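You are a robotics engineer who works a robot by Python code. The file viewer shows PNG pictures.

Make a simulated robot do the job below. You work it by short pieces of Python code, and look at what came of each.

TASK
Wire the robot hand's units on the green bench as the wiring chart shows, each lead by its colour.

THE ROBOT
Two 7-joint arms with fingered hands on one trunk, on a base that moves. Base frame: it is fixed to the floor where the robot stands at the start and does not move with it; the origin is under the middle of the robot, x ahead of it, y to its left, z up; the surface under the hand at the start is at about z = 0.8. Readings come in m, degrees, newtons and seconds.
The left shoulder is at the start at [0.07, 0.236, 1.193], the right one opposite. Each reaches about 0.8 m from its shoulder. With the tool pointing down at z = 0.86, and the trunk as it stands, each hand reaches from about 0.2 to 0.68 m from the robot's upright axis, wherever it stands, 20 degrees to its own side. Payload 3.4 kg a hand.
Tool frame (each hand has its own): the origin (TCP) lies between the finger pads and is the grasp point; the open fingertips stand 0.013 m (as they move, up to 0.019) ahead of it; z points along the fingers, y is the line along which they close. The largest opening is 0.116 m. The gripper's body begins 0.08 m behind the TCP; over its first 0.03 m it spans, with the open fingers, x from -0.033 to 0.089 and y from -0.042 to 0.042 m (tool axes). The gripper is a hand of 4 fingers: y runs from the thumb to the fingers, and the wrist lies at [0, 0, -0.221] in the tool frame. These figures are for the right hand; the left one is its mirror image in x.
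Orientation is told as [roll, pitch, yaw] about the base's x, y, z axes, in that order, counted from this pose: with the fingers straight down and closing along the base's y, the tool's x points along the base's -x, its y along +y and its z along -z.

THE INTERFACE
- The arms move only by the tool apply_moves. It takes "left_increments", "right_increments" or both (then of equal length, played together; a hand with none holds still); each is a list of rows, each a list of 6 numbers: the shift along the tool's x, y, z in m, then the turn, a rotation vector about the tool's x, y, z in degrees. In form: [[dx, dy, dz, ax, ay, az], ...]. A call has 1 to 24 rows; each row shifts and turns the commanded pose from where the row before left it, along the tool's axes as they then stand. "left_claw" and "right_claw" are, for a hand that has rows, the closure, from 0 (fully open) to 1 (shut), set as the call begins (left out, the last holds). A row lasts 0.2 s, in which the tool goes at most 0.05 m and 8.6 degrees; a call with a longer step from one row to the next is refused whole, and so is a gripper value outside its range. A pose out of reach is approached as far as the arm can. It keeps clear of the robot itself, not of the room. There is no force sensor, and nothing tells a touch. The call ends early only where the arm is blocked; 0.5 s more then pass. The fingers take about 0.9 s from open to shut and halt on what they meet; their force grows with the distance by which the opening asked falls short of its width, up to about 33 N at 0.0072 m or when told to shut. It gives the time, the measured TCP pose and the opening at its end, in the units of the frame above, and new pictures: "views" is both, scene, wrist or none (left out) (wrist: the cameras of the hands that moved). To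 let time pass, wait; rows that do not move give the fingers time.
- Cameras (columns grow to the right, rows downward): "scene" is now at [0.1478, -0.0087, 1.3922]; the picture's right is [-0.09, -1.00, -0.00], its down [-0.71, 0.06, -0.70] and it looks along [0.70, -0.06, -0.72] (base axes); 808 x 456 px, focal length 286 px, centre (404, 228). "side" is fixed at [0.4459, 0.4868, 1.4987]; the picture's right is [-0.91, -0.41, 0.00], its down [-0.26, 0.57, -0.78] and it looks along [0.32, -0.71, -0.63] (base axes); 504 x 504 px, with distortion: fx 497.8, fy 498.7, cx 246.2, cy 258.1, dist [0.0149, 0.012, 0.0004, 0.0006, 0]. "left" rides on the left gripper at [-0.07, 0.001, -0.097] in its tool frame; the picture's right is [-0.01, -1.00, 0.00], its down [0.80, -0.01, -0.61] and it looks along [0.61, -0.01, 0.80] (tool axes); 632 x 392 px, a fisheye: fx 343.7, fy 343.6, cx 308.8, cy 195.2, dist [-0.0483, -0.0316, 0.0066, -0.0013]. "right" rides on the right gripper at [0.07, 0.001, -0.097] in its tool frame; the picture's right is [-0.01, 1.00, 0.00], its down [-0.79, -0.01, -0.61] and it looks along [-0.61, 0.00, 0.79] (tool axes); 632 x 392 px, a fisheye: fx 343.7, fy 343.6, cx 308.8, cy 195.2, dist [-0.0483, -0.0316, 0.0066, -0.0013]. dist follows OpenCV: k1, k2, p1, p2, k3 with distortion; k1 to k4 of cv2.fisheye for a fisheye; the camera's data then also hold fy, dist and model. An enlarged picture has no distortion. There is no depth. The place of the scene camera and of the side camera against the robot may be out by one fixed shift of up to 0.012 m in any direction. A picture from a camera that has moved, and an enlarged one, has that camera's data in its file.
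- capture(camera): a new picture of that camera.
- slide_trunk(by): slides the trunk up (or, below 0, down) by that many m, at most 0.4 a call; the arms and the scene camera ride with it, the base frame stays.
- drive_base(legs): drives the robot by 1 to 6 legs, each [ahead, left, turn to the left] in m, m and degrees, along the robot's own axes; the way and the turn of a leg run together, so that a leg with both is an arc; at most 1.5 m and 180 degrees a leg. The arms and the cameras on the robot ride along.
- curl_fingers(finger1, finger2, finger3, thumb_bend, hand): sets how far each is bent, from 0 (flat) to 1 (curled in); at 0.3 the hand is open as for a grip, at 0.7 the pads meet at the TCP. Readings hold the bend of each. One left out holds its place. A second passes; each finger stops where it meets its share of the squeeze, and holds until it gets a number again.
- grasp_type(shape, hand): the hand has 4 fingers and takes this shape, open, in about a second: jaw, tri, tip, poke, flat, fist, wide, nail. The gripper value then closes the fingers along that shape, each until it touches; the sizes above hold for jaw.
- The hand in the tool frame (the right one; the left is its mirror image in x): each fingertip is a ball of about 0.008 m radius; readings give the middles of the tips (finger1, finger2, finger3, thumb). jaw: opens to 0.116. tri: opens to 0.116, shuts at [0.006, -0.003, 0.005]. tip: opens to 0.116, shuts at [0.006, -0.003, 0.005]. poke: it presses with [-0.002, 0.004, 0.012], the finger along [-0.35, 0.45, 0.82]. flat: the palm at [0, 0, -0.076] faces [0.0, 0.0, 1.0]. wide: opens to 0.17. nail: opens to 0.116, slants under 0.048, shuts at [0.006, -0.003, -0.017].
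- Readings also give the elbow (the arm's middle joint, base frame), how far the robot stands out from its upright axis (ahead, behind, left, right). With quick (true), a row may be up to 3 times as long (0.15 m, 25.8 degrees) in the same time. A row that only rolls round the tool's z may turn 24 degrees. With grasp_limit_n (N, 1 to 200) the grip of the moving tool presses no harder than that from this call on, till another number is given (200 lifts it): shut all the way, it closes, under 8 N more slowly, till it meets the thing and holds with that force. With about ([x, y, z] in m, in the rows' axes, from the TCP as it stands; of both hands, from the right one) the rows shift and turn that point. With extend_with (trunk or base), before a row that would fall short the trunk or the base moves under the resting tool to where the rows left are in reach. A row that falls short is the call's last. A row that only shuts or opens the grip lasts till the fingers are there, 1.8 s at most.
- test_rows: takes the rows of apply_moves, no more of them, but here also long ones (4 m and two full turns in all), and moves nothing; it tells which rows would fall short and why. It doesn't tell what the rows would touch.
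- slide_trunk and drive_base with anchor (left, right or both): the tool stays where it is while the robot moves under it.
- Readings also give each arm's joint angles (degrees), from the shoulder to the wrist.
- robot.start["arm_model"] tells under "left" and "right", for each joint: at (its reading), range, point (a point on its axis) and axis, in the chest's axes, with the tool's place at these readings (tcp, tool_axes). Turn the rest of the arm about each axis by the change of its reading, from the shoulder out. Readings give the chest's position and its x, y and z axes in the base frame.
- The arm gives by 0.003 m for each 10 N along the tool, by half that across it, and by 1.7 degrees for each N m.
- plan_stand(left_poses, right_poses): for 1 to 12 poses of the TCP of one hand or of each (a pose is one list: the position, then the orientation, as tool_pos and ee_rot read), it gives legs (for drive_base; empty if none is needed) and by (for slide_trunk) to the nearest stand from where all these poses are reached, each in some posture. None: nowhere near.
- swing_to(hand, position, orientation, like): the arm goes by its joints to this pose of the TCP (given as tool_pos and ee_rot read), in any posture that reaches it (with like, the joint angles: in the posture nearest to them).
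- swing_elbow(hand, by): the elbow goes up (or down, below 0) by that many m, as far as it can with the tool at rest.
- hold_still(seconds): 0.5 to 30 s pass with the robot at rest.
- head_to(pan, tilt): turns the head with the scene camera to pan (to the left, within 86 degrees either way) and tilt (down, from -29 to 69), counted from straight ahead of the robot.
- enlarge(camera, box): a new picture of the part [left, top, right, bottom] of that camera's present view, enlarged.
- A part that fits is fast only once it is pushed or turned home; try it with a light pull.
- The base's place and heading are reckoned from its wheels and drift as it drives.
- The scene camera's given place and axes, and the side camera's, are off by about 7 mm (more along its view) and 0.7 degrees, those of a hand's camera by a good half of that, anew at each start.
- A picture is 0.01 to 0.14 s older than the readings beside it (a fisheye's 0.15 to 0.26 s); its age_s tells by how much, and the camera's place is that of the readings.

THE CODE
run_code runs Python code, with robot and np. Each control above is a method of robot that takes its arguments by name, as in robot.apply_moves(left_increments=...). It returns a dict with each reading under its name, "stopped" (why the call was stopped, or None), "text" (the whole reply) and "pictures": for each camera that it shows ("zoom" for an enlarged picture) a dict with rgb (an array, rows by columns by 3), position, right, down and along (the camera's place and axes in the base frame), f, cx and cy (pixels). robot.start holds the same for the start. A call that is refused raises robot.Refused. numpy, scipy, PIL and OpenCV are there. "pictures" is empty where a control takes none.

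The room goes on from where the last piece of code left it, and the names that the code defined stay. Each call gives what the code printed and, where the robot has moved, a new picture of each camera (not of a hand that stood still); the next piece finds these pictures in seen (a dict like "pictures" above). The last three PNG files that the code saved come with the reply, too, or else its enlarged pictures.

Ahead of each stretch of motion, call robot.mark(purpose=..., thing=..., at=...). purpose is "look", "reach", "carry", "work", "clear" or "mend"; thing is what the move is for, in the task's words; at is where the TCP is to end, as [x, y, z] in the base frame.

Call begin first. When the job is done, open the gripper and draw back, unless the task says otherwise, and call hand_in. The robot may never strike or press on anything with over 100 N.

Request:
begin()

```text
The code runs in /workdir/runs/start0.
clock: 0.0
left_tool_pos: [0.3985, 0.1014, 1.1233]
left_ee_rot: [0.0, 0.1, 0.1]
left_grip_width: 0.1157
left_shape: jaw
left_bend: [0.3, 0.3, 0.3, 0.3]
left_fingertips: [[-0.019, 0.0657, 0.0051], [0.0191, 0.0661, 0.0051], [0.0188, -0.0665, 0.0053], [-0.0194, -0.0665, 0.0053]]
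left_joint angles: [102.5, 36.3, -76.1, 108.7, -73.1, 106.4, -13.9]
left_elbow: [0.3011, 0.3783, 1.2528]
right_tool_pos: [0.3883, -0.233, 1.1765]
right_ee_rot: [0.0, 0.0, 0.0]
right_grip_width: 0.1159
right_shape: jaw
right_bend: [0.3, 0.3, 0.3, 0.3]
right_fingertips: [[0.0196, 0.0666, 0.0044], [-0.0186, 0.0657, 0.005], [-0.0194, -0.0662, 0.0048], [0.0194, -0.0664, 0.005]]
right_joint angles: [-9.3, 140.1, 30.7, 110.9, -39.1, 84.3, 126.8]
right_elbow: [0.1307, -0.4013, 1.4048]
trunk travel left (down, up): [-0.7, 0.24]
robot x, y, heading: [-0.0038, -0.0023, -0.0]
stands out: [0.494, 0.263, 0.441, 0.478]
chest position: [0.0036, 0.0002, 1.1927]
chest axes: [[1.0, 0.0, -0.0023], [0.0, 1.0, 0.0003], [0.0023, -0.0003, 1.0]]
head pan, tilt: [-5.0, 45.6]
at 0 s; pictures: scene, right, left, side
```

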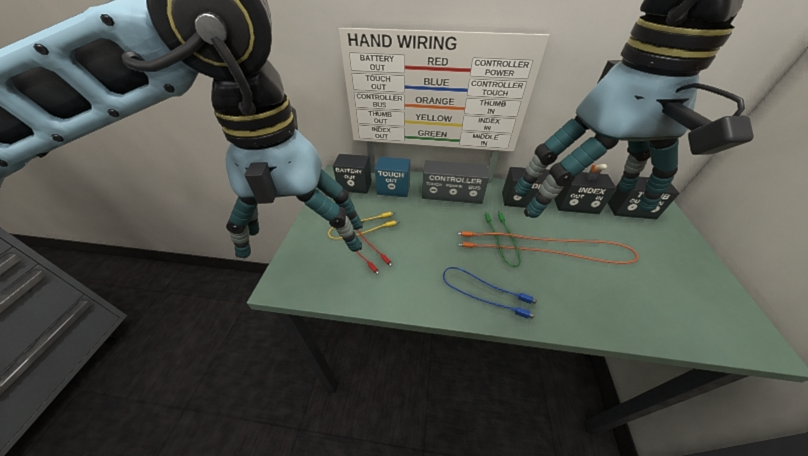

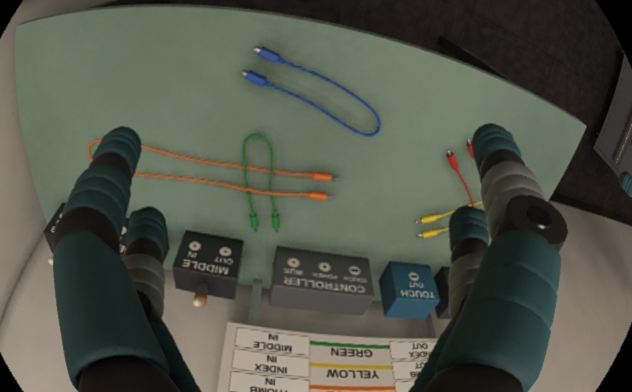

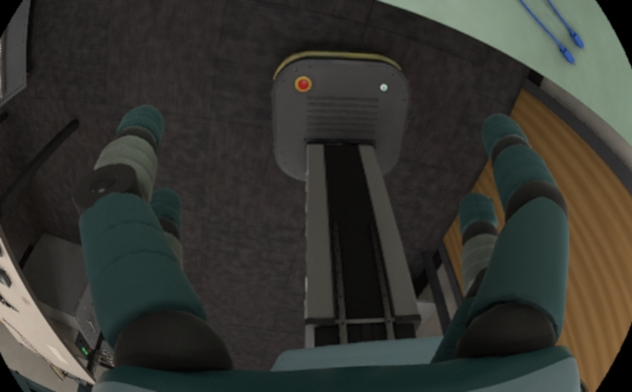

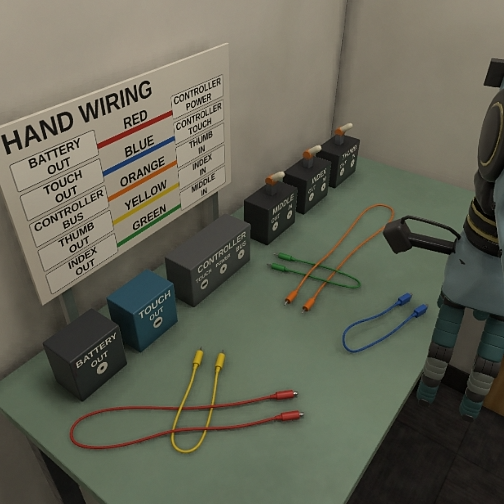

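```python
import numpy as np, cv2, os
from PIL import Image
print(robot.start.keys())
print(robot.start['text'] if 'text' in robot.start else '')
print(robot.start['arm_model'])
for k,v in robot.start['pictures'].items():
    print(k,{a:(b if a!='rgb' else b.shape) for a,b in v.items()})
def save(p,name):
    Image.fromarray(np.asarray(p['rgb']).astype(np.uint8)).save(name)
z=robot.enlarge(camera='scene',box=[320,20,560,160]); save(z['pictures']['zoom'],'a.png')
print({a:(b if a!='rgb' else b.shape) for a,b in z['pictures']['zoom'].items()})
z=robot.enlarge(camera='scene',box=[320,140,510,250]); save(z['pictures']['zoom'],'b.png')
z=robot.enlarge(camera='scene',box=[490,140,690,260]); save(z['pictures']['zoom'],'c.png')
```

```text
dict_keys(['stopped', 'text', 'clock', 'left_tool_pos', 'left_ee_rot', 'left_grip_width', 'left_shape', 'left_bend', 'left_fingertips', 'left_joint angles', 'left_elbow', 'right_tool_pos', 'right_ee_rot', 'right_grip_width', 'right_shape', 'right_bend', 'right_fingertips', 'right_joint angles', 'right_elbow', 'trunk travel left (down, up)', 'robot x, y, heading', 'stands out', 'chest position', 'chest axes', 'head pan, tilt', 'pictures', 'arm_model'])
clock: 0.0
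left_tool_pos: [0.3985, 0.1014, 1.1233]
left_ee_rot: [0.0, 0.1, 0.1]
left_grip_width: 0.1157
left_shape: jaw
left_bend: [0.3, 0.3, 0.3, 0.3]
left_fingertips: [[-0.019, 0.0657, 0.0051], [0.0191, 0.0661, 0.0051], [0.0188, -0.0665, 0.0053], [-0.0194, -0.0665, 0.0053]]
left_joint angles: [102.5, 36.3, -76.1, 108.7, -73.1, 106.4, -13.9]
left_elbow: [0.3011, 0.3783, 1.2528]
right_tool_pos: [0.3883, -0.233, 1.1765]
right_ee_rot: [0.0, 0.0, 0.0]
right_grip_width: 0.1159
right_shape: jaw
right_bend: [0.3, 0.3, 0.3, 0.3]
right_fingertips: [[0.0196, 0.0666, 0.0044], [-0.0186, 0.0657, 0.005], [-0.0194, -0.0662, 0.0048], [0.0194, -0.0664, 0.005]]
right_joint angles: [-9.3, 140.1, 30.7, 110.9, -39.1, 84.3, 126.8]
right_elbow: [0.1307, -0.4013, 1.4048]
trunk travel left (down, up): [-0.7, 0.24]
robot x, y, heading: [-0.0038, -0.0023, -0.0]
stands out: [0.494, 0.263, 0.441, 0.478]
chest position: [0.0036, 0.0002, 1.1927]
chest axes: [[1.0, 0.0, -0.0023], [0.0, 1.0, 0.0003], [0.0023, -0.0003, 1.0]]
head pan, tilt: [-5.0, 45.6]
{'left': {'at': [102.48, 36.32, -76.13, 108.69, -73.11, 106.44, -13.88], 'range': [[-66.0, 170.0], [-23.0, 147.0], [-147.0, 147.0], [2.0, 144.0], [-164.0, 164.0], [-115.0, 115.0], [-172.0, 172.0]], 'point': [[0.0672, 0.1696, 0.0002], [0.0672, 0.2365, 0.0002], [0.1317, 0.2851, 0.0146], [0.2969, 0.3761, 0.0585], [0.3452, 0.2946, 0.0943], [0.3927, 0.1025, 0.153], [0.3929, 0.1025, 0.098]], 'axis': [[0.0, -1.0, 0.0003], [-0.2184, 0.0003, 0.9759], [-0.7863, -0.5923, -0.1757], [0.3506, -0.1935, -0.9163], [-0.23, 0.9307, -0.2845], [0.9706, 0.2409, 0.0034], [-0.0036, 0.0007, 1.0]], 'slides': [False, False, False, False, False, False, False], 'tcp': [0.3935, 0.1024, -0.0684], 'tool_axes': [[-1.0, -0.001, -0.0036], [-0.001, 1.0, -0.0007], [0.0036, -0.0007, -1.0]]}, 'right': {'at':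 [-9.26, 140.06, 30.75, 110.92, -39.11, 84.32, 126.84], 'range': [[-66.0, 170.0], [-23.0, 147.0], [-147.0, 147.0], [2.0, 144.0], [-164.0, 164.0], [-115.0, 115.0], [-172.0, 172.0]], 'point': [[0.0672, -0.1688, 0.0003], [0.0672, -0.2357, 0.0003], [0.0772, -0.2883, 0.0625], [0.1263, -0.4, 0.2128], [0.2163, -0.3553, 0.2258], [0.3809, -0.2325, 0.2061], [0.3812, -0.2325, 0.1511]], 'axis': [[0.0, -1.0, 0.0003], [-0.9873, 0.0001, 0.1586], [0.1216, -0.6418, 0.7572], [-0.4172, 0.6591, 0.6257], [0.7978, 0.5953, -0.0951], [-0.5982, 0.8013, -0.003], [0.0049, -0.0001, -1.0]], 'slides': [False, False, False, False, False, False, False], 'tcp': [0.382, -0.2325, -0.0153], 'tool_axes': [[-1.0, 0.0016, -0.0049], [0.0016, 1.0, -0.0001], [0.0049, -0.0001, -1.0]]}}
scene {'position': array([ 0.1478, -0.0087,  1.3922]), 'right': array([-8.670e-02, -9.962e-01, -1.000e-04]), 'down': array([-0.7133,  0.0622, -0.6981]), 'along': array([ 0.6955, -0.0604, -0.716 ]), 'f': 285.8, 'cx': 404.0, 'cy': 228.0, 'age_s': 0.036, 'rgb': (456, 808, 3)}
right {'position': array([ 0.3175, -0.2332,  1.2722]), 'right': array([1.090e-02, 9.999e-01, 2.000e-04]), 'down': array([ 0.7942, -0.0088,  0.6077]), 'along': array([ 0.6075, -0.0064, -0.7942]), 'f': 343.7, 'cx': 308.8, 'cy': 195.2, 'fy': 343.6, 'dist': array([-0.0483, -0.0316,  0.0066, -0.0013]), 'model': 'fisheye', 'age_s': 0.217, 'rgb': (392, 632, 3)}
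left {'position': array([0.4695, 0.1031, 1.2191]), 'right': array([ 1.070e-02, -9.999e-01, -4.000e-04]), 'down': array([-0.7951, -0.0087,  0.6064]), 'along': array([-0.6063, -0.0061, -0.7952]), 'f': 343.7, 'cx': 308.8, 'cy': 195.2, 'fy': 343.6, 'dist': array([-0.0483, -0.0316,  0.0066, -0.0013]), 'model': 'fisheye', 'age_s': 0.215, 'rgb': (392, 632, 3)}
side {'position': array([0.4459, 0.4868, 1.4987]), 'right': array([-0.911 , -0.4125,  0.    ]), 'down': array([-0.2592,  0.5724, -0.778 ]), 'along': array([ 0.3209, -0.7087, -0.6283]), 'f': 497.8, 'cx': 246.2, 'cy': 258.1, 'fy': 498.7, 'dist': array([0.0149, 0.012 , 0.0004, 0.0006, 0.    ]), 'model': 'radial', 'age_s': 0.048, 'rgb': (504, 504, 3)}
{'position': array([ 0.1478, -0.0087,  1.3922]), 'right': array([-8.670e-02, -9.962e-01, -1.000e-04]), 'down': array([-0.7133,  0.0622, -0.6981]), 'along': array([ 0.6955, -0.0604, -0.716 ]), 'f': 931.0, 'cx': 286.7, 'cy': 677.5, 'age_s': 0.036, 'rgb': (456, 808, 3)}
at 0 s; pictures: a.png, b.png, c.png
```

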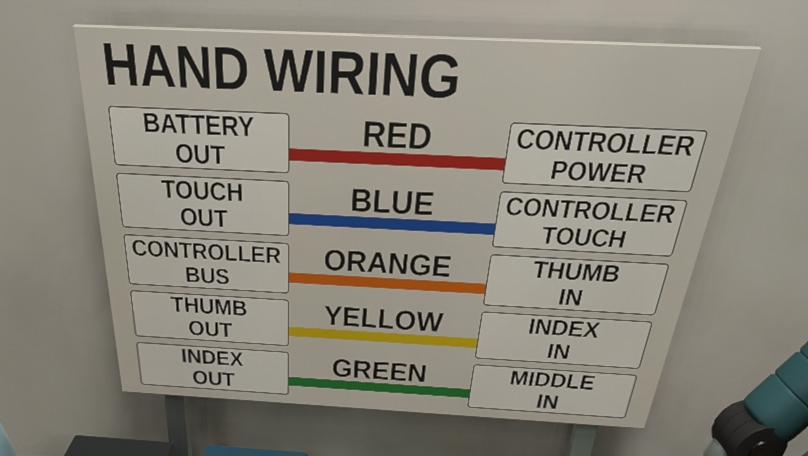

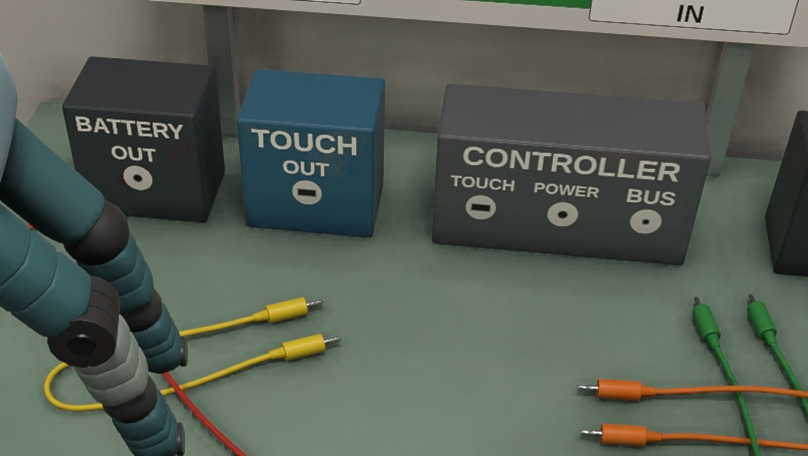

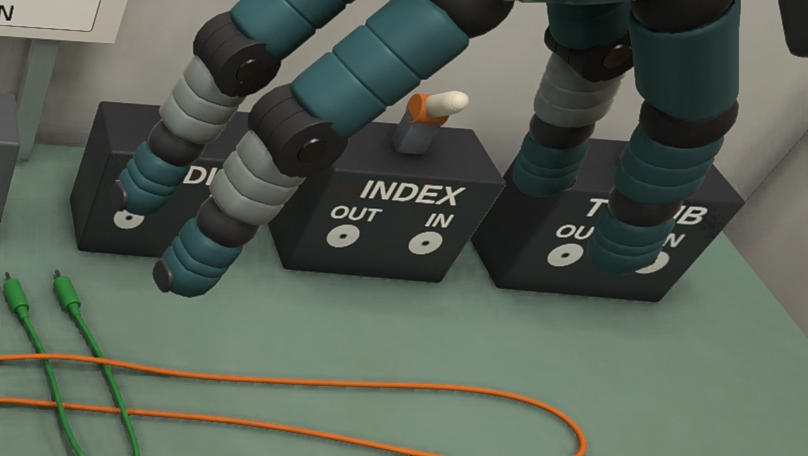

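```python
Z={}
def zoom(cam,box,name,fn=None):
    z=robot.enlarge(camera=cam,box=box); p=z['pictures']['zoom']; Z[name]=p; save(p,fn or name+'.png'); return p
zoom('side',[30,300,310,504],'s1')
zoom('side',[240,180,440,380],'s2')
zoom('side',[230,110,380,260],'s3')
```

```text
at 0 s; pictures: s1.png, s2.png, s3.png
```

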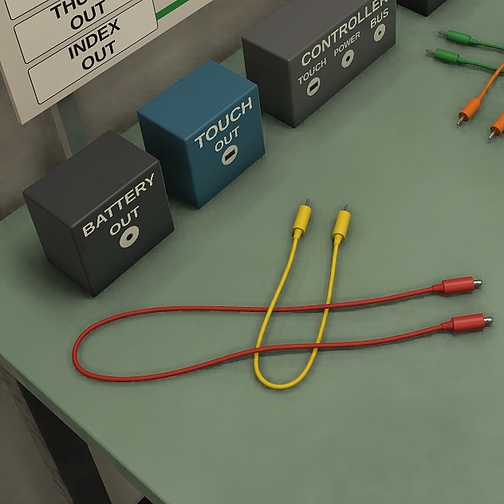

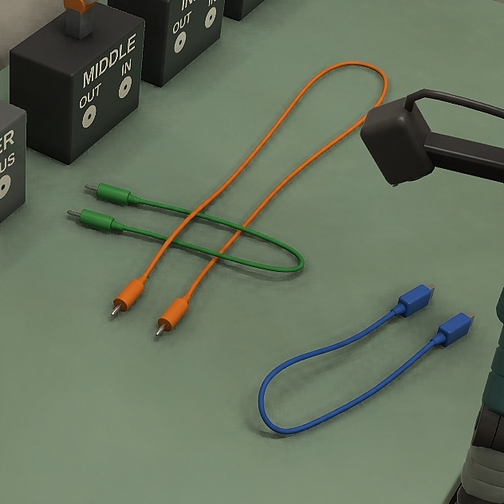

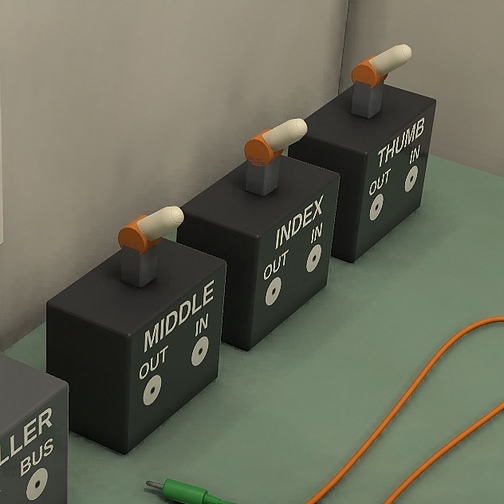

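```python
zoom('right',[220,30,400,150],'r1')
zoom('right',[170,120,400,300],'r2')
zoom('scene',[420,195,660,330],'c1')
```

```text
at 0 s; pictures: r1.png, r2.png, c1.png
```

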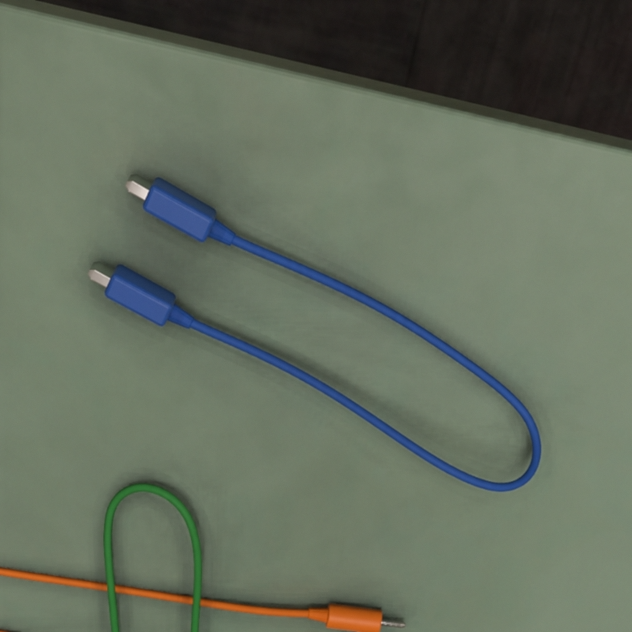

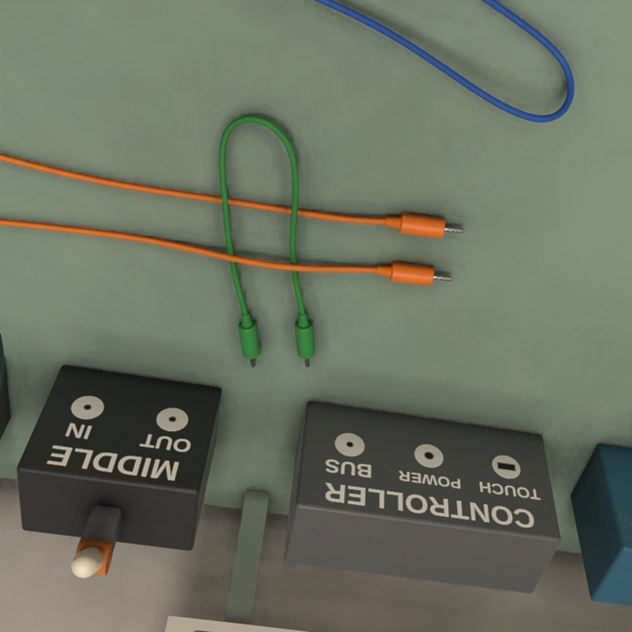

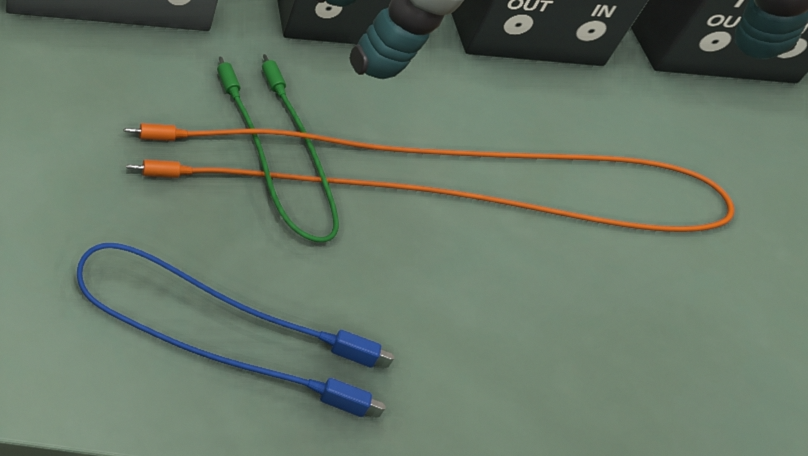

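```python
zoom('side',[160,340,320,470],'s4')
zoom('side',[260,240,370,330],'s5')
zoom('scene',[325,200,425,285],'c2')
for k in Z: print(k,{a:(b if a!='rgb' else b.shape) for a,b in Z[k].items()})
```

```text
s1 {'position': array([0.4459, 0.4868, 1.4987]), 'right': array([-0.911 , -0.4125,  0.    ]), 'down': array([-0.2592,  0.5724, -0.778 ]), 'along': array([ 0.3209, -0.7087, -0.6283]), 'f': 897.9, 'cx': 388.8, 'cy': 39.5, 'age_s': 0.048, 'rgb': (504, 504, 3)}
s2 {'position': array([0.4459, 0.4868, 1.4987]), 'right': array([-0.911 , -0.4125,  0.    ]), 'down': array([-0.2592,  0.5724, -0.778 ]), 'along': array([ 0.3209, -0.7087, -0.6283]), 'f': 1257.5, 'cx': 15.8, 'cy': 196.9, 'age_s': 0.048, 'rgb': (504, 504, 3)}
s3 {'position': array([0.4459, 0.4868, 1.4987]), 'right': array([-0.911 , -0.4125,  0.    ]), 'down': array([-0.2592,  0.5724, -0.778 ]), 'along': array([ 0.3209, -0.7087, -0.6283]), 'f': 1674.6, 'cx': 54.4, 'cy': 497.2, 'age_s': 0.048, 'rgb': (504, 504, 3)}
r1 {'position': array([ 0.3175, -0.2332,  1.2722]), 'right': array([1.090e-02, 9.999e-01, 2.000e-04]), 'down': array([ 0.7942, -0.0088,  0.6077]), 'along': array([ 0.6075, -0.0064, -0.7942]), 'f': 1059.6, 'cx': 311.4, 'cy': 676.1, 'age_s': 0.217, 'rgb': (632, 632, 3)}
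r2 {'position': array([ 0.3175, -0.2332,  1.2722]), 'right': array([1.090e-02, 9.999e-01, 2.000e-04]), 'down': array([ 0.7942, -0.0088,  0.6077]), 'along': array([ 0.6075, -0.0064, -0.7942]), 'f': 861.0, 'cx': 387.6, 'cy': 272.4, 'age_s': 0.217, 'rgb': (632, 632, 3)}
c1 {'position': array([ 0.1478, -0.0087,  1.3922]), 'right': array([-8.670e-02, -9.962e-01, -1.000e-04]), 'down': array([-0.7133,  0.0622, -0.6981]), 'along': array([ 0.6955, -0.0604, -0.716 ]), 'f': 962.3, 'cx': -53.9, 'cy': 111.8, 'age_s': 0.036, 'rgb': (456, 808, 3)}
s4 {'position': array([0.4459, 0.4868, 1.4987]), 'right': array([-0.911 , -0.4125,  0.    ]), 'down': array([-0.2592,  0.5724, -0.778 ]), 'along': array([ 0.3209, -0.7087, -0.6283]), 'f': 1569.7, 'cx': 271.4, 'cy': -209.0, 'age_s': 0.048, 'rgb': (504, 504, 3)}
s5 {'position': array([0.4459, 0.4868, 1.4987]), 'right': array([-0.911 , -0.4125,  0.    ]), 'down': array([-0.2592,  0.5724, -0.778 ]), 'along': array([ 0.3209, -0.7087, -0.6283]), 'f': 2284.6, 'cx': -63.3, 'cy': 128.9, 'age_s': 0.048, 'rgb': (504, 504, 3)}
c2 {'position': array([ 0.1478, -0.0087,  1.3922]), 'right': array([-8.670e-02, -9.962e-01, -1.000e-04]), 'down': array([-0.7133,  0.0622, -0.6981]), 'along': array([ 0.6955, -0.0604, -0.716 ]), 'f': 1533.4, 'cx': 559.6, 'cy': 150.2, 'age_s': 0.036, 'rgb': (456, 808, 3)}
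at 0 s; pictures: s4.png, s5.png, c2.png
```

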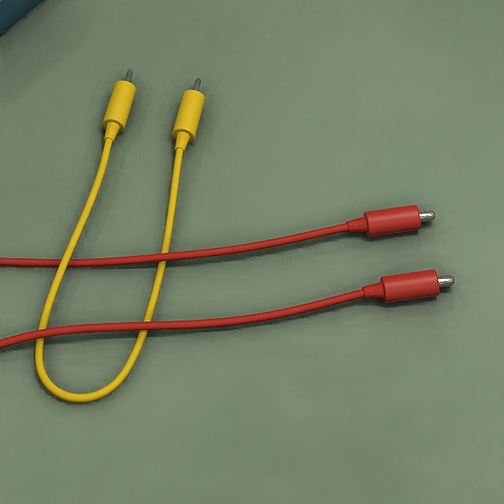

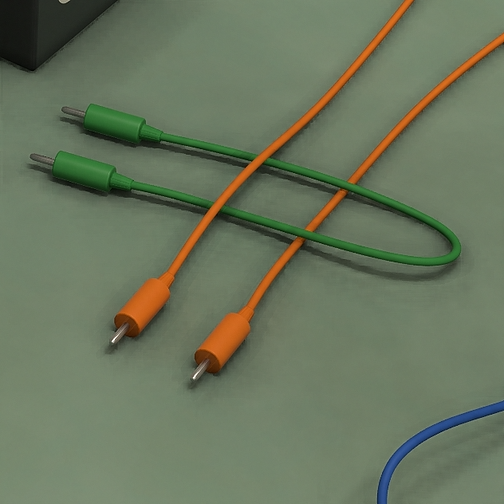

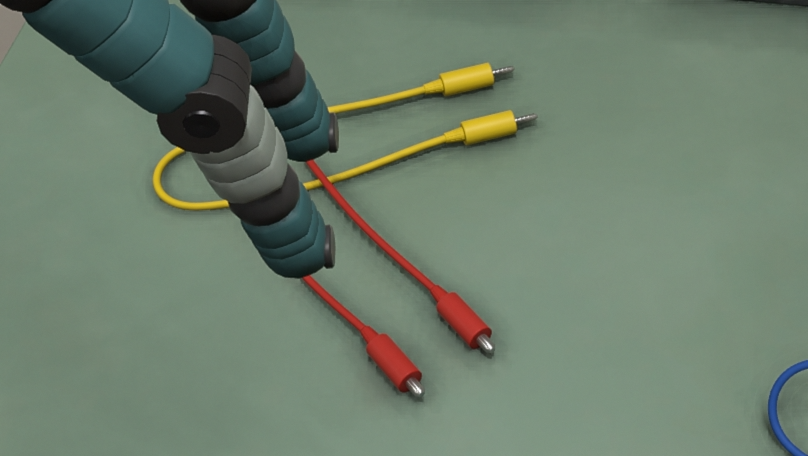

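```python
np.set_printoptions(precision=4,suppress=True,linewidth=160)
def Rcam(p):
    R=np.array([p['right'],p['down'],p['along']],float).T
    U,_,Vt=np.linalg.svd(R); return U@Vt
def ray(p,u,v):
    fx=p['f']; fy=p.get('fy',fx) or fx
    K=np.array([[fx,0,p['cx']],[0,fy,p['cy']],[0,0,1.]])
    m=p.get('model')
    pt=np.array([[[u,v]]],float)
    if m=='fisheye':
        xy=cv2.fisheye.undistortPoints(pt,K,np.array(p['dist'],float))[0,0]
    elif m=='radial':
        xy=cv2.undistortPoints(pt,K,np.array(p['dist'],float))[0,0]
    else: xy=np.array([(u-p['cx'])/fx,(v-p['cy'])/fy])
    d=Rcam(p)@np.array([xy[0],xy[1],1.]); return np.array(p['position'],float),d/np.linalg.norm(d)
def proj(p,X):
    X=np.atleast_2d(np.array(X,float)); c=(X-np.array(p['position']))@Rcam(p)
    fx=p['f']; fy=p.get('fy',fx) or fx
    K=np.array([[fx,0,p['cx']],[0,fy,p['cy']],[0,0,1.]])
    m=p.get('model')
    if m=='fisheye':
        o=cv2.fisheye.projectPoints(c.reshape(-1,1,3),np.zeros(3),np.zeros(3),K,np.array(p['dist'],float))[0][:,0]
    elif m=='radial':
        o=cv2.projectPoints(c.reshape(-1,1,3),np.zeros(3),np.zeros(3),K,np.array(p['dist'],float))[0][:,0]
    else: o=np.c_[c[:,0]/c[:,2]*fx+p['cx'],c[:,1]/c[:,2]*fy+p['cy']]
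    return o
def onz(p,u,v,z):
    o,d=ray(p,u,v); return o+d*(z-o[2])/d[2]
def tri(obs):
    A=np.zeros((3,3));b=np.zeros(3);rs=[]
    for p,u,v in obs:
        o,d=ray(p,u,v); M=np.eye(3)-np.outer(d,d); A+=M;b+=M@o; rs.append((o,M))
    X=np.linalg.solve(A,b)
    return X,np.array([np.linalg.norm(M@(X-o)) for o,M in rs])
zoom('scene',[320,140,510,250],'b');zoom('scene',[490,140,690,260],'c')
T={
'bat':[('b',137,178),('s1',129,236)],
'touch':[('b',307,192),('s1',229.5,155)],
'ctouch':[('b',481,207.5),('s1',314,87),('r2',506,467)],
'cpow':[('b',562.5,214.5),('s1',348,59),('r2',429,455.5)],
'cbus':[('b',645.5,221.5),('s1',379.5,32),('r2',350,444)],
'midout':[('s3',152.5,390),('r2',172,419),('s2',89,117)],
'midin':[('s3',200,351),('r2',87,407),('s2',126,87)],
'idxout':[('s3',273.5,291.5),('c',343,236)],
'idxin':[('s3',314,259),('c',425.5,243)],
'thout':[('s3',376.5,207),('c',565,255)],
'o1tip':[('c1',124,131),('r2',452,277),('s5',112,346)],
'o2tip':[('c1',125.5,169),('r2',463,228),('s5',193,382)],
'g1tip':[('c1',220,57),('r2',307.5,366),('s5',30,157)],
'g2tip':[('c1',264.5,55),('r2',253,366),('s5',62,110)],
'y1tip':[('c2',514,71),('s4',130,69)],
'y2tip':[('c2',537,119),('s4',198.5,78)],
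'r1tip':[('c2',491,353),('s4',436,215)],
'r2tip':[('c2',421,397),('s4',455,281)],
'b1tip':[('c1',392,360),('r1',90,272)],
'b2tip':[('c1',383,410),('r1',127,184)],
}
P={}
for k,o in T.items():
    X,r=tri([(Z[a],u,v) for a,u,v in o]); P[k]=X; print(k,X,r)
```

```text
bat [0.8867 0.0991 0.8418] [0.0067 0.0067]
touch [ 0.8587 -0.0285  0.8406] [0.0073 0.0073]
ctouch [ 0.8262 -0.1518  0.8454] [0.0078 0.008  0.0031]
cpow [ 0.8133 -0.2099  0.8451] [0.0078 0.0078 0.003 ]
cbus [ 0.8005 -0.2684  0.8452] [0.0075 0.0069 0.0029]
midout [ 0.7714 -0.3908  0.8413] [0.0027 0.0056 0.003 ]
midin [ 0.7579 -0.4487  0.8419] [0.0027 0.0056 0.0029]
idxout [ 0.7409 -0.5593  0.8375] [0.0071 0.0071]
idxin [ 0.728  -0.6187  0.8367] [0.0074 0.0074]
thout [ 0.7063 -0.7175  0.8364] [0.007 0.007]
o1tip [ 0.6731 -0.1954  0.8098] [0.0075 0.0029 0.0075]
o2tip [ 0.6339 -0.1891  0.8086] [0.0065 0.0025 0.0067]
g1tip [ 0.754  -0.299   0.8104] [0.0079 0.0032 0.0076]
g2tip [ 0.7537 -0.3393  0.81  ] [0.0079 0.0034 0.0076]
y1tip [ 0.7741 -0.0348  0.8058] [0.006 0.006]
y2tip [ 0.7347 -0.0447  0.8061] [0.0058 0.0058]
r1tip [ 0.5786 -0.0109  0.808 ] [0.0062 0.0062]
r2tip [0.5566 0.0226 0.8076] [0.0064 0.0064]
b1tip [ 0.4464 -0.3261  0.8284] [0.0022 0.0022]
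b2tip [ 0.414  -0.3075  0.8256] [0.0021 0.0021]
at 0 s; pictures: b.png, c.png
```

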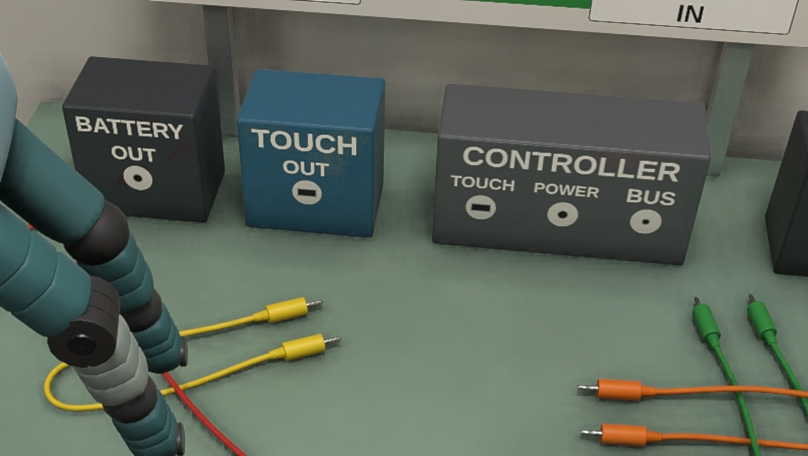

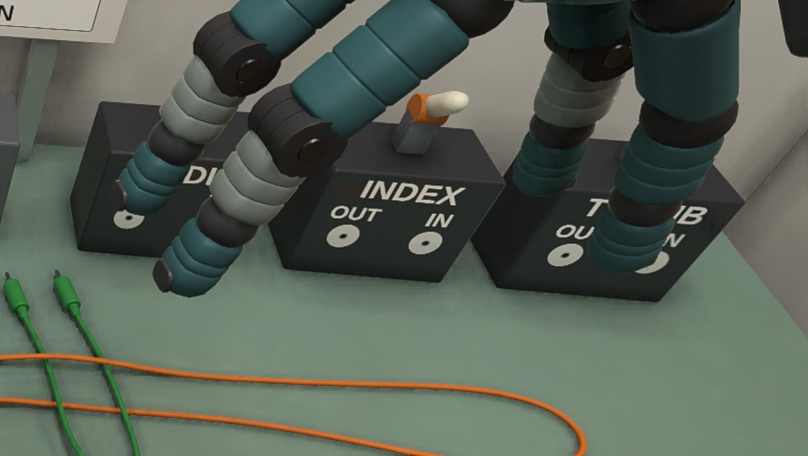

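```python
S0=robot.start['pictures']
ang=np.radians(-12.5)
U=np.array([np.cos(ang),np.sin(ang),0]);V=np.array([-np.sin(ang),np.cos(ang),0]);W=np.array([0,0,1.])
RB=np.array([U,V,W]).T
def B(X): return np.array(X)@RB
for k in P: print(k,B(P[k]))
sc=S0['scene']
for n,(u,v) in dict(fl=(249,303),fr=(806,378),bl=(312,176),br=(690,213)).items(): print(n,B(onz(sc,u,v,0.8)))
for n,(u,v) in dict(legl=(335,390),legr=(592,428),wall1=(0,236),wall2=(265,268),wallr=(622,440),cab=(127,316)).items(): print(n,B(onz(sc,u,v,0.0)))
# unit corners
for n,o in dict(bat_tfl=[('b',63,103),('s1',57,217)],bat_tfr=[('b',196,112),('s1',160,160)],bat_tbr=[('b',213,66),('s1',121,128)],bat_bfr=[('b',207,221),('s1',174,232)],
   c_tfl=[('b',438,138),('s1',284,65),('r2',560,538)],c_bfl=[('b',433,242),('s1',295,128),('r2',543,435)],
   idx_ftip=[('c',466,101),('s3',305,126)],mid_ftip=[('s3',182,213),('r2',82,570)]).items():
    X,r=tri([(Z[a],u,v) for a,u,v in o]); print(n,B(X),r)
X,r=tri([(sc,549,34),(S0['side'],229,44)]);print('chart tr',B(X),r)
X,r=tri([(sc,351,141),(S0['side'],43,304)]);print('chart bl',B(X),r)
# top-down maps
def topmap(p,z=0.803,u0=0.35,u1=1.05,v0=-0.9,v1=0.55,s=900):
    H=int((u1-u0)*s);Wd=int((v1-v0)*s)
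    uu,vv=np.meshgrid(u1-np.arange(H)/s,v1-np.arange(Wd)/s,indexing='ij')
    X=uu[...,None]*U+vv[...,None]*V+z*W
    px=proj(p,X.reshape(-1,3)).reshape(H,Wd,2).astype(np.float32)
    im=cv2.remap(np.asarray(p['rgb']).astype(np.uint8),px[...,0],px[...,1],cv2.INTER_CUBIC)
    for u in np.arange(np.ceil(u0*10)/10,u1,0.1):
        y=int((u1-u)*s);cv2.line(im,(0,y),(Wd,y),(200,200,255),1);cv2.putText(im,'%.1f'%u,(2,y-2),0,0.45,(255,255,255),1)
    for v in np.arange(np.ceil(v0*10)/10,v1,0.1):
        x=int((v1-v)*s);cv2.line(im,(x,0),(x,H),(200,200,255),1);cv2.putText(im,'%.1f'%v,(x+2,H-4),0,0.45,(255,255,255),1)
    return im
Image.fromarray(topmap(S0['side'])).save('m1.png');Image.fromarray(topmap(sc)).save('m2.png')
zoom('side',[410,280,504,430],'h1')
```

```text
bat [0.8442 0.2887 0.8418]
touch [0.8445 0.1581 0.8406]
ctouch [0.8395 0.0306 0.8454]
cpow [ 0.8394 -0.0289  0.8451]
cbus [ 0.8396 -0.0888  0.8452]
midout [ 0.8377 -0.2146  0.8413]
midin [ 0.8371 -0.274   0.8419]
idxout [ 0.8444 -0.3856  0.8375]
idxin [ 0.8447 -0.4465  0.8367]
thout [ 0.8448 -0.5477  0.8364]
o1tip [ 0.6995 -0.0451  0.8098]
o2tip [ 0.6598 -0.0475  0.8086]
g1tip [ 0.8008 -0.1288  0.8104]
g2tip [ 0.8092 -0.1681  0.81  ]
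y1tip [0.7633 0.1335 0.8058]
y2tip [0.727  0.1154 0.8061]
r1tip [0.5673 0.1146 0.808 ]
r2tip [0.5386 0.1425 0.8076]
b1tip [ 0.5064 -0.2217  0.8284]
b2tip [ 0.4707 -0.2106  0.8256]
fl [0.4325 0.4217 0.8   ]
fr [ 0.4217 -0.7161  0.8   ]
bl [0.9296 0.4536 0.8   ]
br [ 0.896  -0.7571  0.8   ]
legl [0.4694 0.3714 0.    ]
legr [ 0.4715 -0.7002  0.    ]
wall1 [1.0683 2.8451 0.    ]
wall2 [1.0514 0.9827 0.    ]
wallr [ 0.4457 -0.8048  0.    ]
cab [0.6645 1.5544 0.    ]
bat_tfl [0.8604 0.3392 0.8985] [0.002 0.002]
bat_tfr [0.8451 0.2378 0.9023] [0.0088 0.0088]
bat_tbr [0.8991 0.236  0.9084] [0.0076 0.0076]
bat_bfr [0.8468 0.2399 0.8007] [0.0089 0.0089]
c_tfl [0.8459 0.066  0.8985] [0.0085 0.0083 0.0033]
c_bfl [0.8397 0.0648 0.8085] [0.0083 0.0073 0.003 ]
idx_ftip [ 0.8486 -0.4179  0.9593] [0.0079 0.0079]
mid_ftip [ 0.8394 -0.2428  0.9674] [0.0052 0.0052]
chart tr [ 0.9486 -0.1999  1.228 ] [0.0077 0.0077]
chart bl [0.9479 0.3008 0.9322] [0.0031 0.0031]
at 0 s; pictures: m1.png, m2.png, h1.png
```

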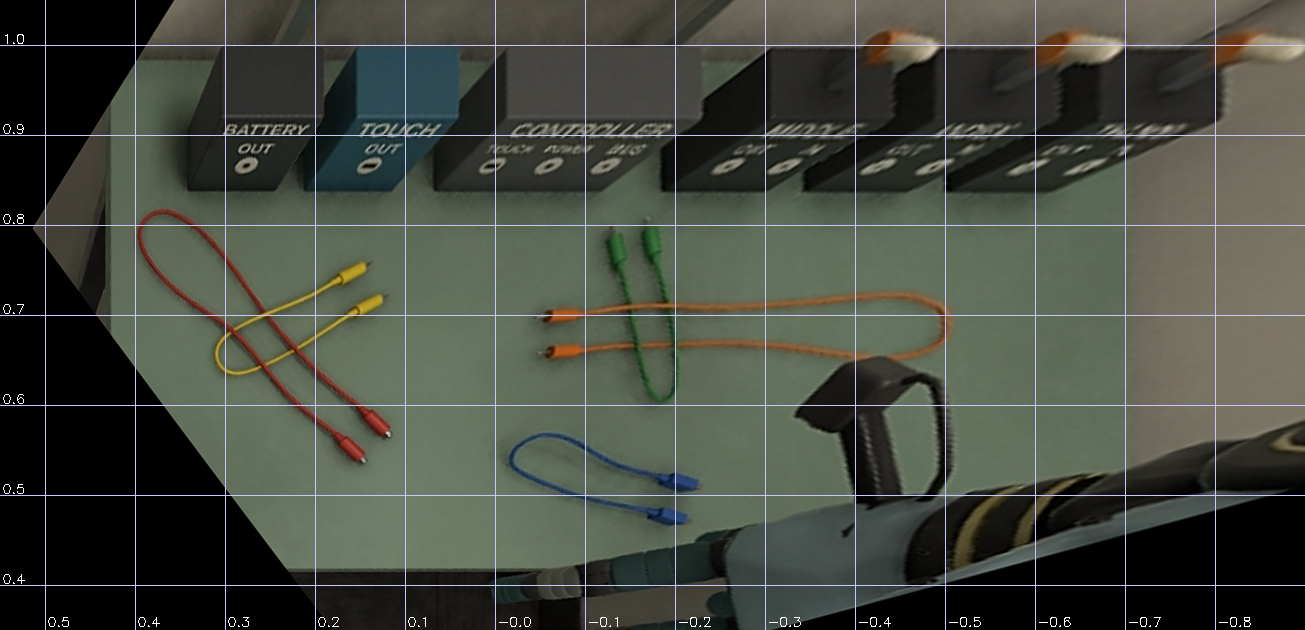

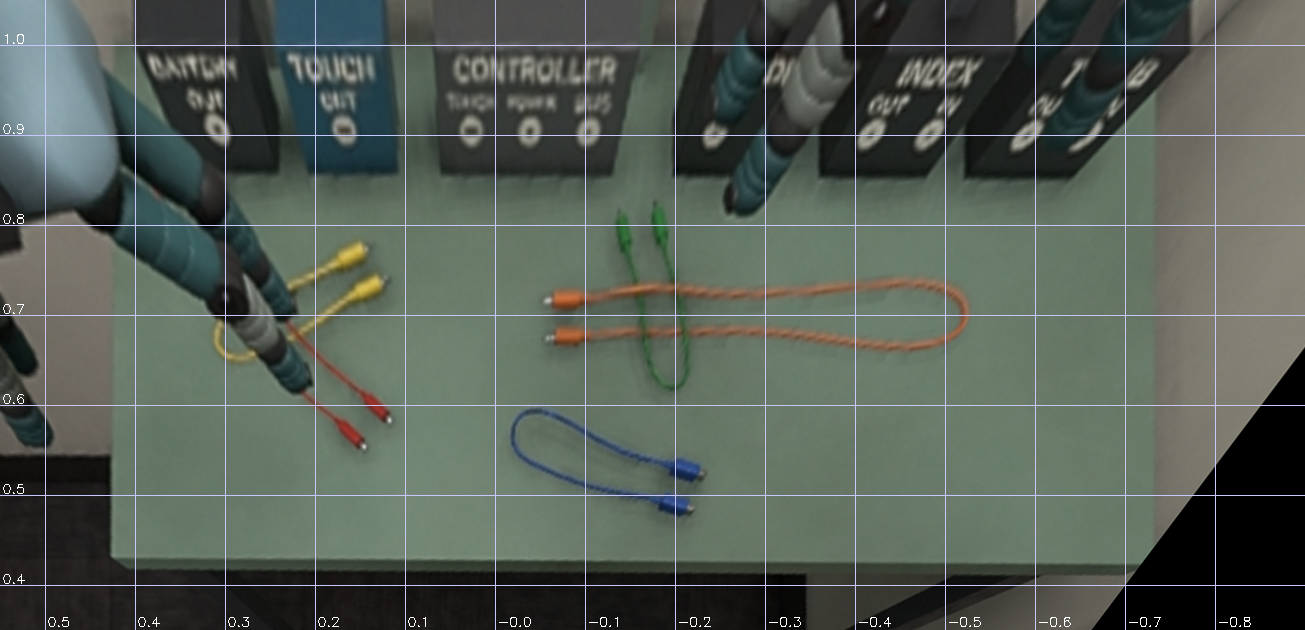

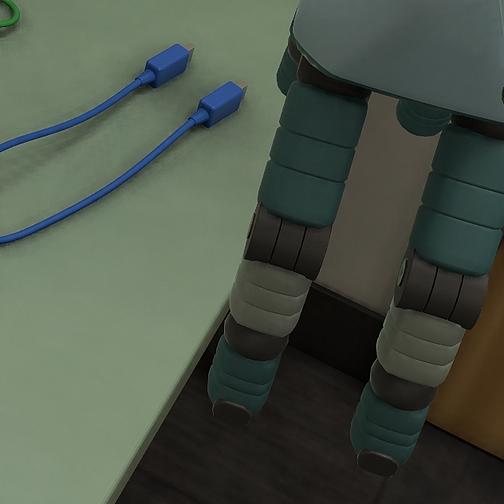

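```python
zoom('scene',[215,140,375,270],'h2')
zoom('side',[380,150,504,430],'h3')
zoom('left',[200,20,480,392],'h4')
for n,(u,v) in dict(wr1=(630,452),wr2=(606,372),wr3=(616,420)).items(): print(n,B(onz(sc,u,v,0.0)))
print(B(onz(S0['left'],531,72,0.0)),B(onz(S0['left'],520,100,0.0)),B(onz(S0['left'],440,240,0.0)))
for z in (0.1,0.2,0.3): print(z,onz(S0['left'],338,52,z),onz(S0['left'],274,90,z),onz(S0['left'],409,90,z),onz(S0['left'],338,143,z))
```

```text
wr1 [ 0.4099 -0.8205  0.    ]
wr2 [ 0.7029 -0.8323  0.    ]
wr3 [ 0.5131 -0.8068  0.    ]
[ 0.396  -0.7869  0.    ] [ 0.2503 -0.7887  0.    ] [-0.6032 -0.7575  0.    ]
0.1 [0.2091 0.0048 0.1   ] [0.0691 0.2188 0.1   ] [ 0.086  -0.2534  0.1   ] [-0.1392 -0.0112  0.1   ]
0.2 [0.2323 0.0136 0.2   ] [0.1049 0.2084 0.2   ] [ 0.1203 -0.2215  0.2   ] [-0.0848 -0.001   0.2   ]
0.3 [0.2556 0.0224 0.3   ] [0.1406 0.1981 0.3   ] [ 0.1545 -0.1897  0.3   ] [-0.0304  0.0092  0.3   ]
at 0 s; pictures: h2.png, h3.png, h4.png
```

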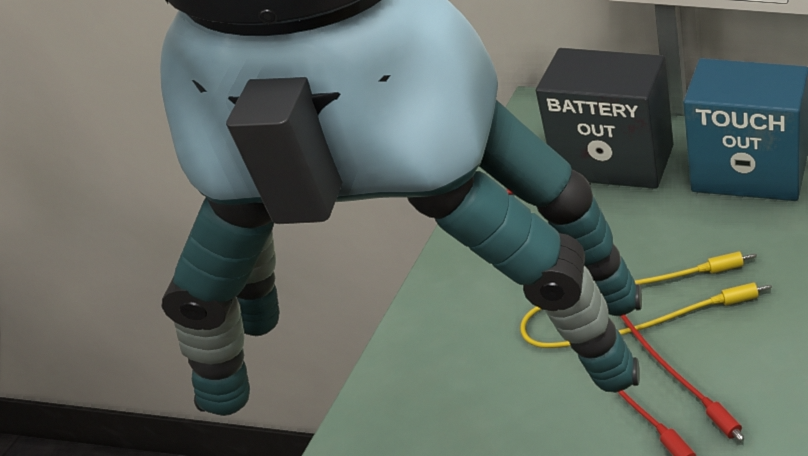

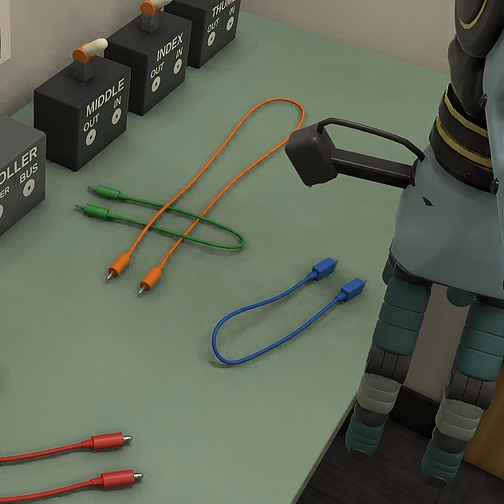

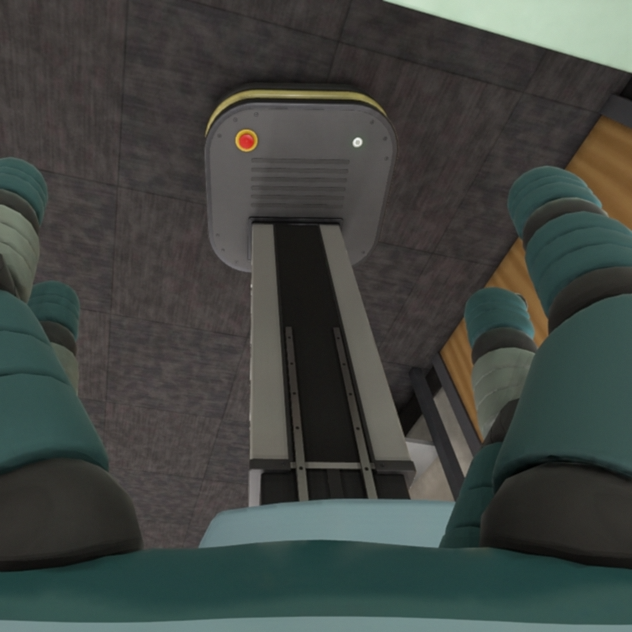

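```python
from scipy.spatial.transform import Rotation as Rot
from scipy.optimize import least_squares
AM=robot.start['arm_model']
R0=np.diag([-1.,1.,-1.])
def Rtool(rpy): return Rot.from_euler('xyz',rpy,degrees=True).as_matrix()@R0
def rpy_of(R): return Rot.from_matrix(R@R0.T).as_euler('xyz',degrees=True)
def fk(h,q):
    m=AM[h];R=np.eye(3);t=np.zeros(3);pts=[]
    for i in range(7):
        a=np.array(m['axis'][i]);a=a/np.linalg.norm(a);p=np.array(m['point'][i])
        pts.append(R@p+t)
        Ri=Rot.from_rotvec(a*np.radians(q[i]-m['at'][i])).as_matrix()
        t=t+R@(p-Ri@p);R=R@Ri
    return R@np.array(m['tcp'])+t,R@np.array(m['tool_axes']).T,np.array(pts)
def ik(h,p,R,q0,w=0.002):
    lo,hi=np.array(AM[h]['range']).T
    def f(q):
        a,b,_=fk(h,q); return np.r_[(a-p)*100,Rot.from_matrix(b@R.T).as_rotvec()*30,w*(q-q0)]
    s=least_squares(f,np.clip(q0,lo+3.1,hi-3.1),bounds=(lo+3,hi-3)); return s.x,np.linalg.norm(s.fun[:3])*10,np.linalg.norm(s.fun[3:6])*1.9
o,d=ray(Z['h4'],330,502)
for x in (0.08,0.1,0.13,0.15): print('chest lower edge',o+d*(x-o[0])/d[0])
def Rhead(h,hd): return Rtool([0,0,hd+(180 if h=='left' else 0)])
def check(u0,v0,zs):
    print('stand',u0,v0,zs)
    L=[('right','o1',.70,-.095,.81,92,[60,50,-60,100,-80,90,60]),('right','thin',.803,-.608,.84,0,None),('right','g2',.76,-.172,.81,5,None),('right','idxout',.803,-.386,.84,0,None),('right','cbus',.803,-.089,.84,0,None),
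    ('right','y1',.738,.177,.81,-60,-140),('right','y1up',.68,.05,1.1,-120,-80),('left','b1',.52,-.175,.81,-103,30),('left','touch',.803,.158,.84,0,None),('left','r1',.60,.15,.81,-135,0),('left','bat',.803,.289,.84,0,None),('left','cpow',.803,-.029,.84,0,None)]
    for h,n,u,v,z,hd,j7 in L:
        q0=np.array(AM['left']['at'],float); q0[6]=120 if (j7 is None or isinstance(j7,list)) else j7
        if h=='right': q0[2]*=1
        best=None
        for s in (1,-1):
            qq=q0.copy(); qq[2]*=s
            q,e,er=ik(h,np.array([u-u0,v-v0,z-zs]),Rhead(h,hd),qq)
            if best is None or e+er<best[1]+best[2]-0.05: best=(q,e,er)
        q,e,er=best
        print(h,n,q.round(0),'err %.1f mm %.1f deg'%(e,er),'elbow',(fk(h,q)[2][3]+[u0,v0,zs]).round(2))
check(0.30,-0.01,1.13)
```

```text
chest lower edge [0.08   0.0311 1.0172]
chest lower edge [0.1    0.0348 1.0276]
chest lower edge [0.13   0.0403 1.0432]
chest lower edge [0.15   0.044  1.0535]
stand 0.3 -0.01 1.13
right o1 [  81.   35.  -99.  110. -101.   80.   75.] err 0.0 mm 0.0 deg elbow [ 0.6  -0.38  1.09]
right thin [ 80.  56. -89.  32. -87.  82.  65.] err 0.0 mm 0.0 deg elbow [ 0.54 -0.46  1.1 ]
right g2 [  78.   43.  -93.  101. -100.   81.  144.] err 0.0 mm 0.0 deg elbow [ 0.58 -0.41  1.09]
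right idxout [ 82.  63. -91.  86. -93.  81. 113.] err 0.0 mm 0.0 deg elbow [ 0.52 -0.48  1.11]
right cbus [ 82.  25. -92.  84. -96.  84. 149.] err 0.0 mm 0.0 deg elbow [ 0.63 -0.33  1.1 ]
right y1 [  75.  -20.  -90.   51. -105.   83. -138.] err 17.5 mm 2.4 deg elbow [ 0.61 -0.13  1.07]
right y1up [110.   4. -77.  83. -71. 106. -66.] err 0.0 mm 0.0 deg elbow [ 0.62 -0.24  1.23]
left b1 [  76.  -18. -100.   93. -104.   85.   99.] err 0.0 mm 0.0 deg elbow [0.61 0.11 1.06]
left touch [ 82.  39. -91.  91. -96.  84. 142.] err 0.0 mm 0.0 deg elbow [0.59 0.38 1.1 ]
left r1 [  74.   58.  -97.  137. -111.   83.   37.] err 0.0 mm 0.0 deg elbow [0.53 0.44 1.08]
left bat [ 82.  56. -91.  91. -95.  82. 125.] err 0.0 mm 0.0 deg elbow [0.54 0.44 1.1 ]
left cpow [ 83.   6. -93.  68. -95.  84. 153.] err 0.0 mm 0.0 deg elbow [0.64 0.23 1.1 ]
at 0 s; pictures: none, as the robot has not moved
```

```python
def check2(u0,v0,hd0,zs,L,verbose=True):
    Rb=Rot.from_euler('z',hd0,degrees=True).as_matrix(); out=[]
    for h,n,u,v,z,hd,j7 in L:
        q0=np.array([80,30,-92,85,-96,84,j7],float)
        q,e,er=ik(h,Rb.T@np.array([u-u0,v-v0,z-zs]),Rhead(h,hd-hd0),q0)
        out.append('%s j2 %.0f j4 %.0f j7 %.0f e%.0f'%(n,q[1],q[3],q[6],e))
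    print((u0,v0,hd0,zs),' | '.join(out))
L=[('right','thin',.803,-.608,.84,0,70),('right','y1',.738,.177,.81,-60,-140),('left','b1',.52,-.175,.81,-103,90),('left','cpow',.803,-.029,.84,0,140),('left','r2',.57,.175,.81,-137,30)]
for st in [(0.30,0.0,8,1.12),(0.30,0.0,12.5,1.12),(0.29,0.01,12.5,1.12),(0.28,0.0,12.5,1.12),(0.31,0.02,5,1.12),(0.32,0.02,0,1.12),(0.27,0.0,12.5,1.1)]:
    check2(*st,L)
```

```text
(0.3, 0.0, 8, 1.12) thin j2 73 j4 41 j7 66 e0 | y1 j2 -11 j4 58 j7 -133 e0 | b1 j2 -20 j4 92 j7 87 e18 | cpow j2 -11 j4 51 j7 144 e0 | r2 j2 52 j4 138 j7 33 e0
(0.3, 0.0, 12.5, 1.12) thin j2 82 j4 46 j7 66 e0 | y1 j2 -3 j4 66 j7 -128 e0 | b1 j2 -20 j4 93 j7 83 e30 | cpow j2 -20 j4 41 j7 139 e2 | r2 j2 46 j4 134 j7 30 e0
(0.29, 0.01, 12.5, 1.12) thin j2 76 j4 35 j7 61 e0 | y1 j2 -1 j4 67 j7 -129 e0 | b1 j2 -20 j4 92 j7 82 e36 | cpow j2 -20 j4 41 j7 139 e11 | r2 j2 43 j4 131 j7 31 e0
(0.28, 0.0, 12.5, 1.12) thin j2 74 j4 35 j7 62 e0 | y1 j2 -4 j4 60 j7 -132 e0 | b1 j2 -20 j4 90 j7 82 e30 | cpow j2 -20 j4 38 j7 136 e11 | r2 j2 44 j4 130 j7 28 e0
(0.31, 0.02, 5, 1.12) thin j2 65 j4 30 j7 60 e0 | y1 j2 -10 j4 63 j7 -132 e0 | b1 j2 -20 j4 91 j7 90 e24 | cpow j2 -8 j4 56 j7 150 e0 | r2 j2 51 j4 141 j7 39 e1
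(0.32, 0.02, 0, 1.12) thin j2 57 j4 27 j7 59 e0 | y1 j2 -17 j4 57 j7 -135 e0 | b1 j2 -20 j4 91 j7 95 e12 | cpow j2 2 j4 69 j7 157 e0 | r2 j2 54 j4 141 j7 42 e20
(0.27, 0.0, 12.5, 1.1) thin j2 71 j4 28 j7 60 e0 | y1 j2 -4 j4 59 j7 -134 e0 | b1 j2 -20 j4 91 j7 83 e31 | cpow j2 -20 j4 38 j7 135 e15 | r2 j2 44 j4 129 j7 26 e0
at 0 s; pictures: none, as the robot has not moved
```

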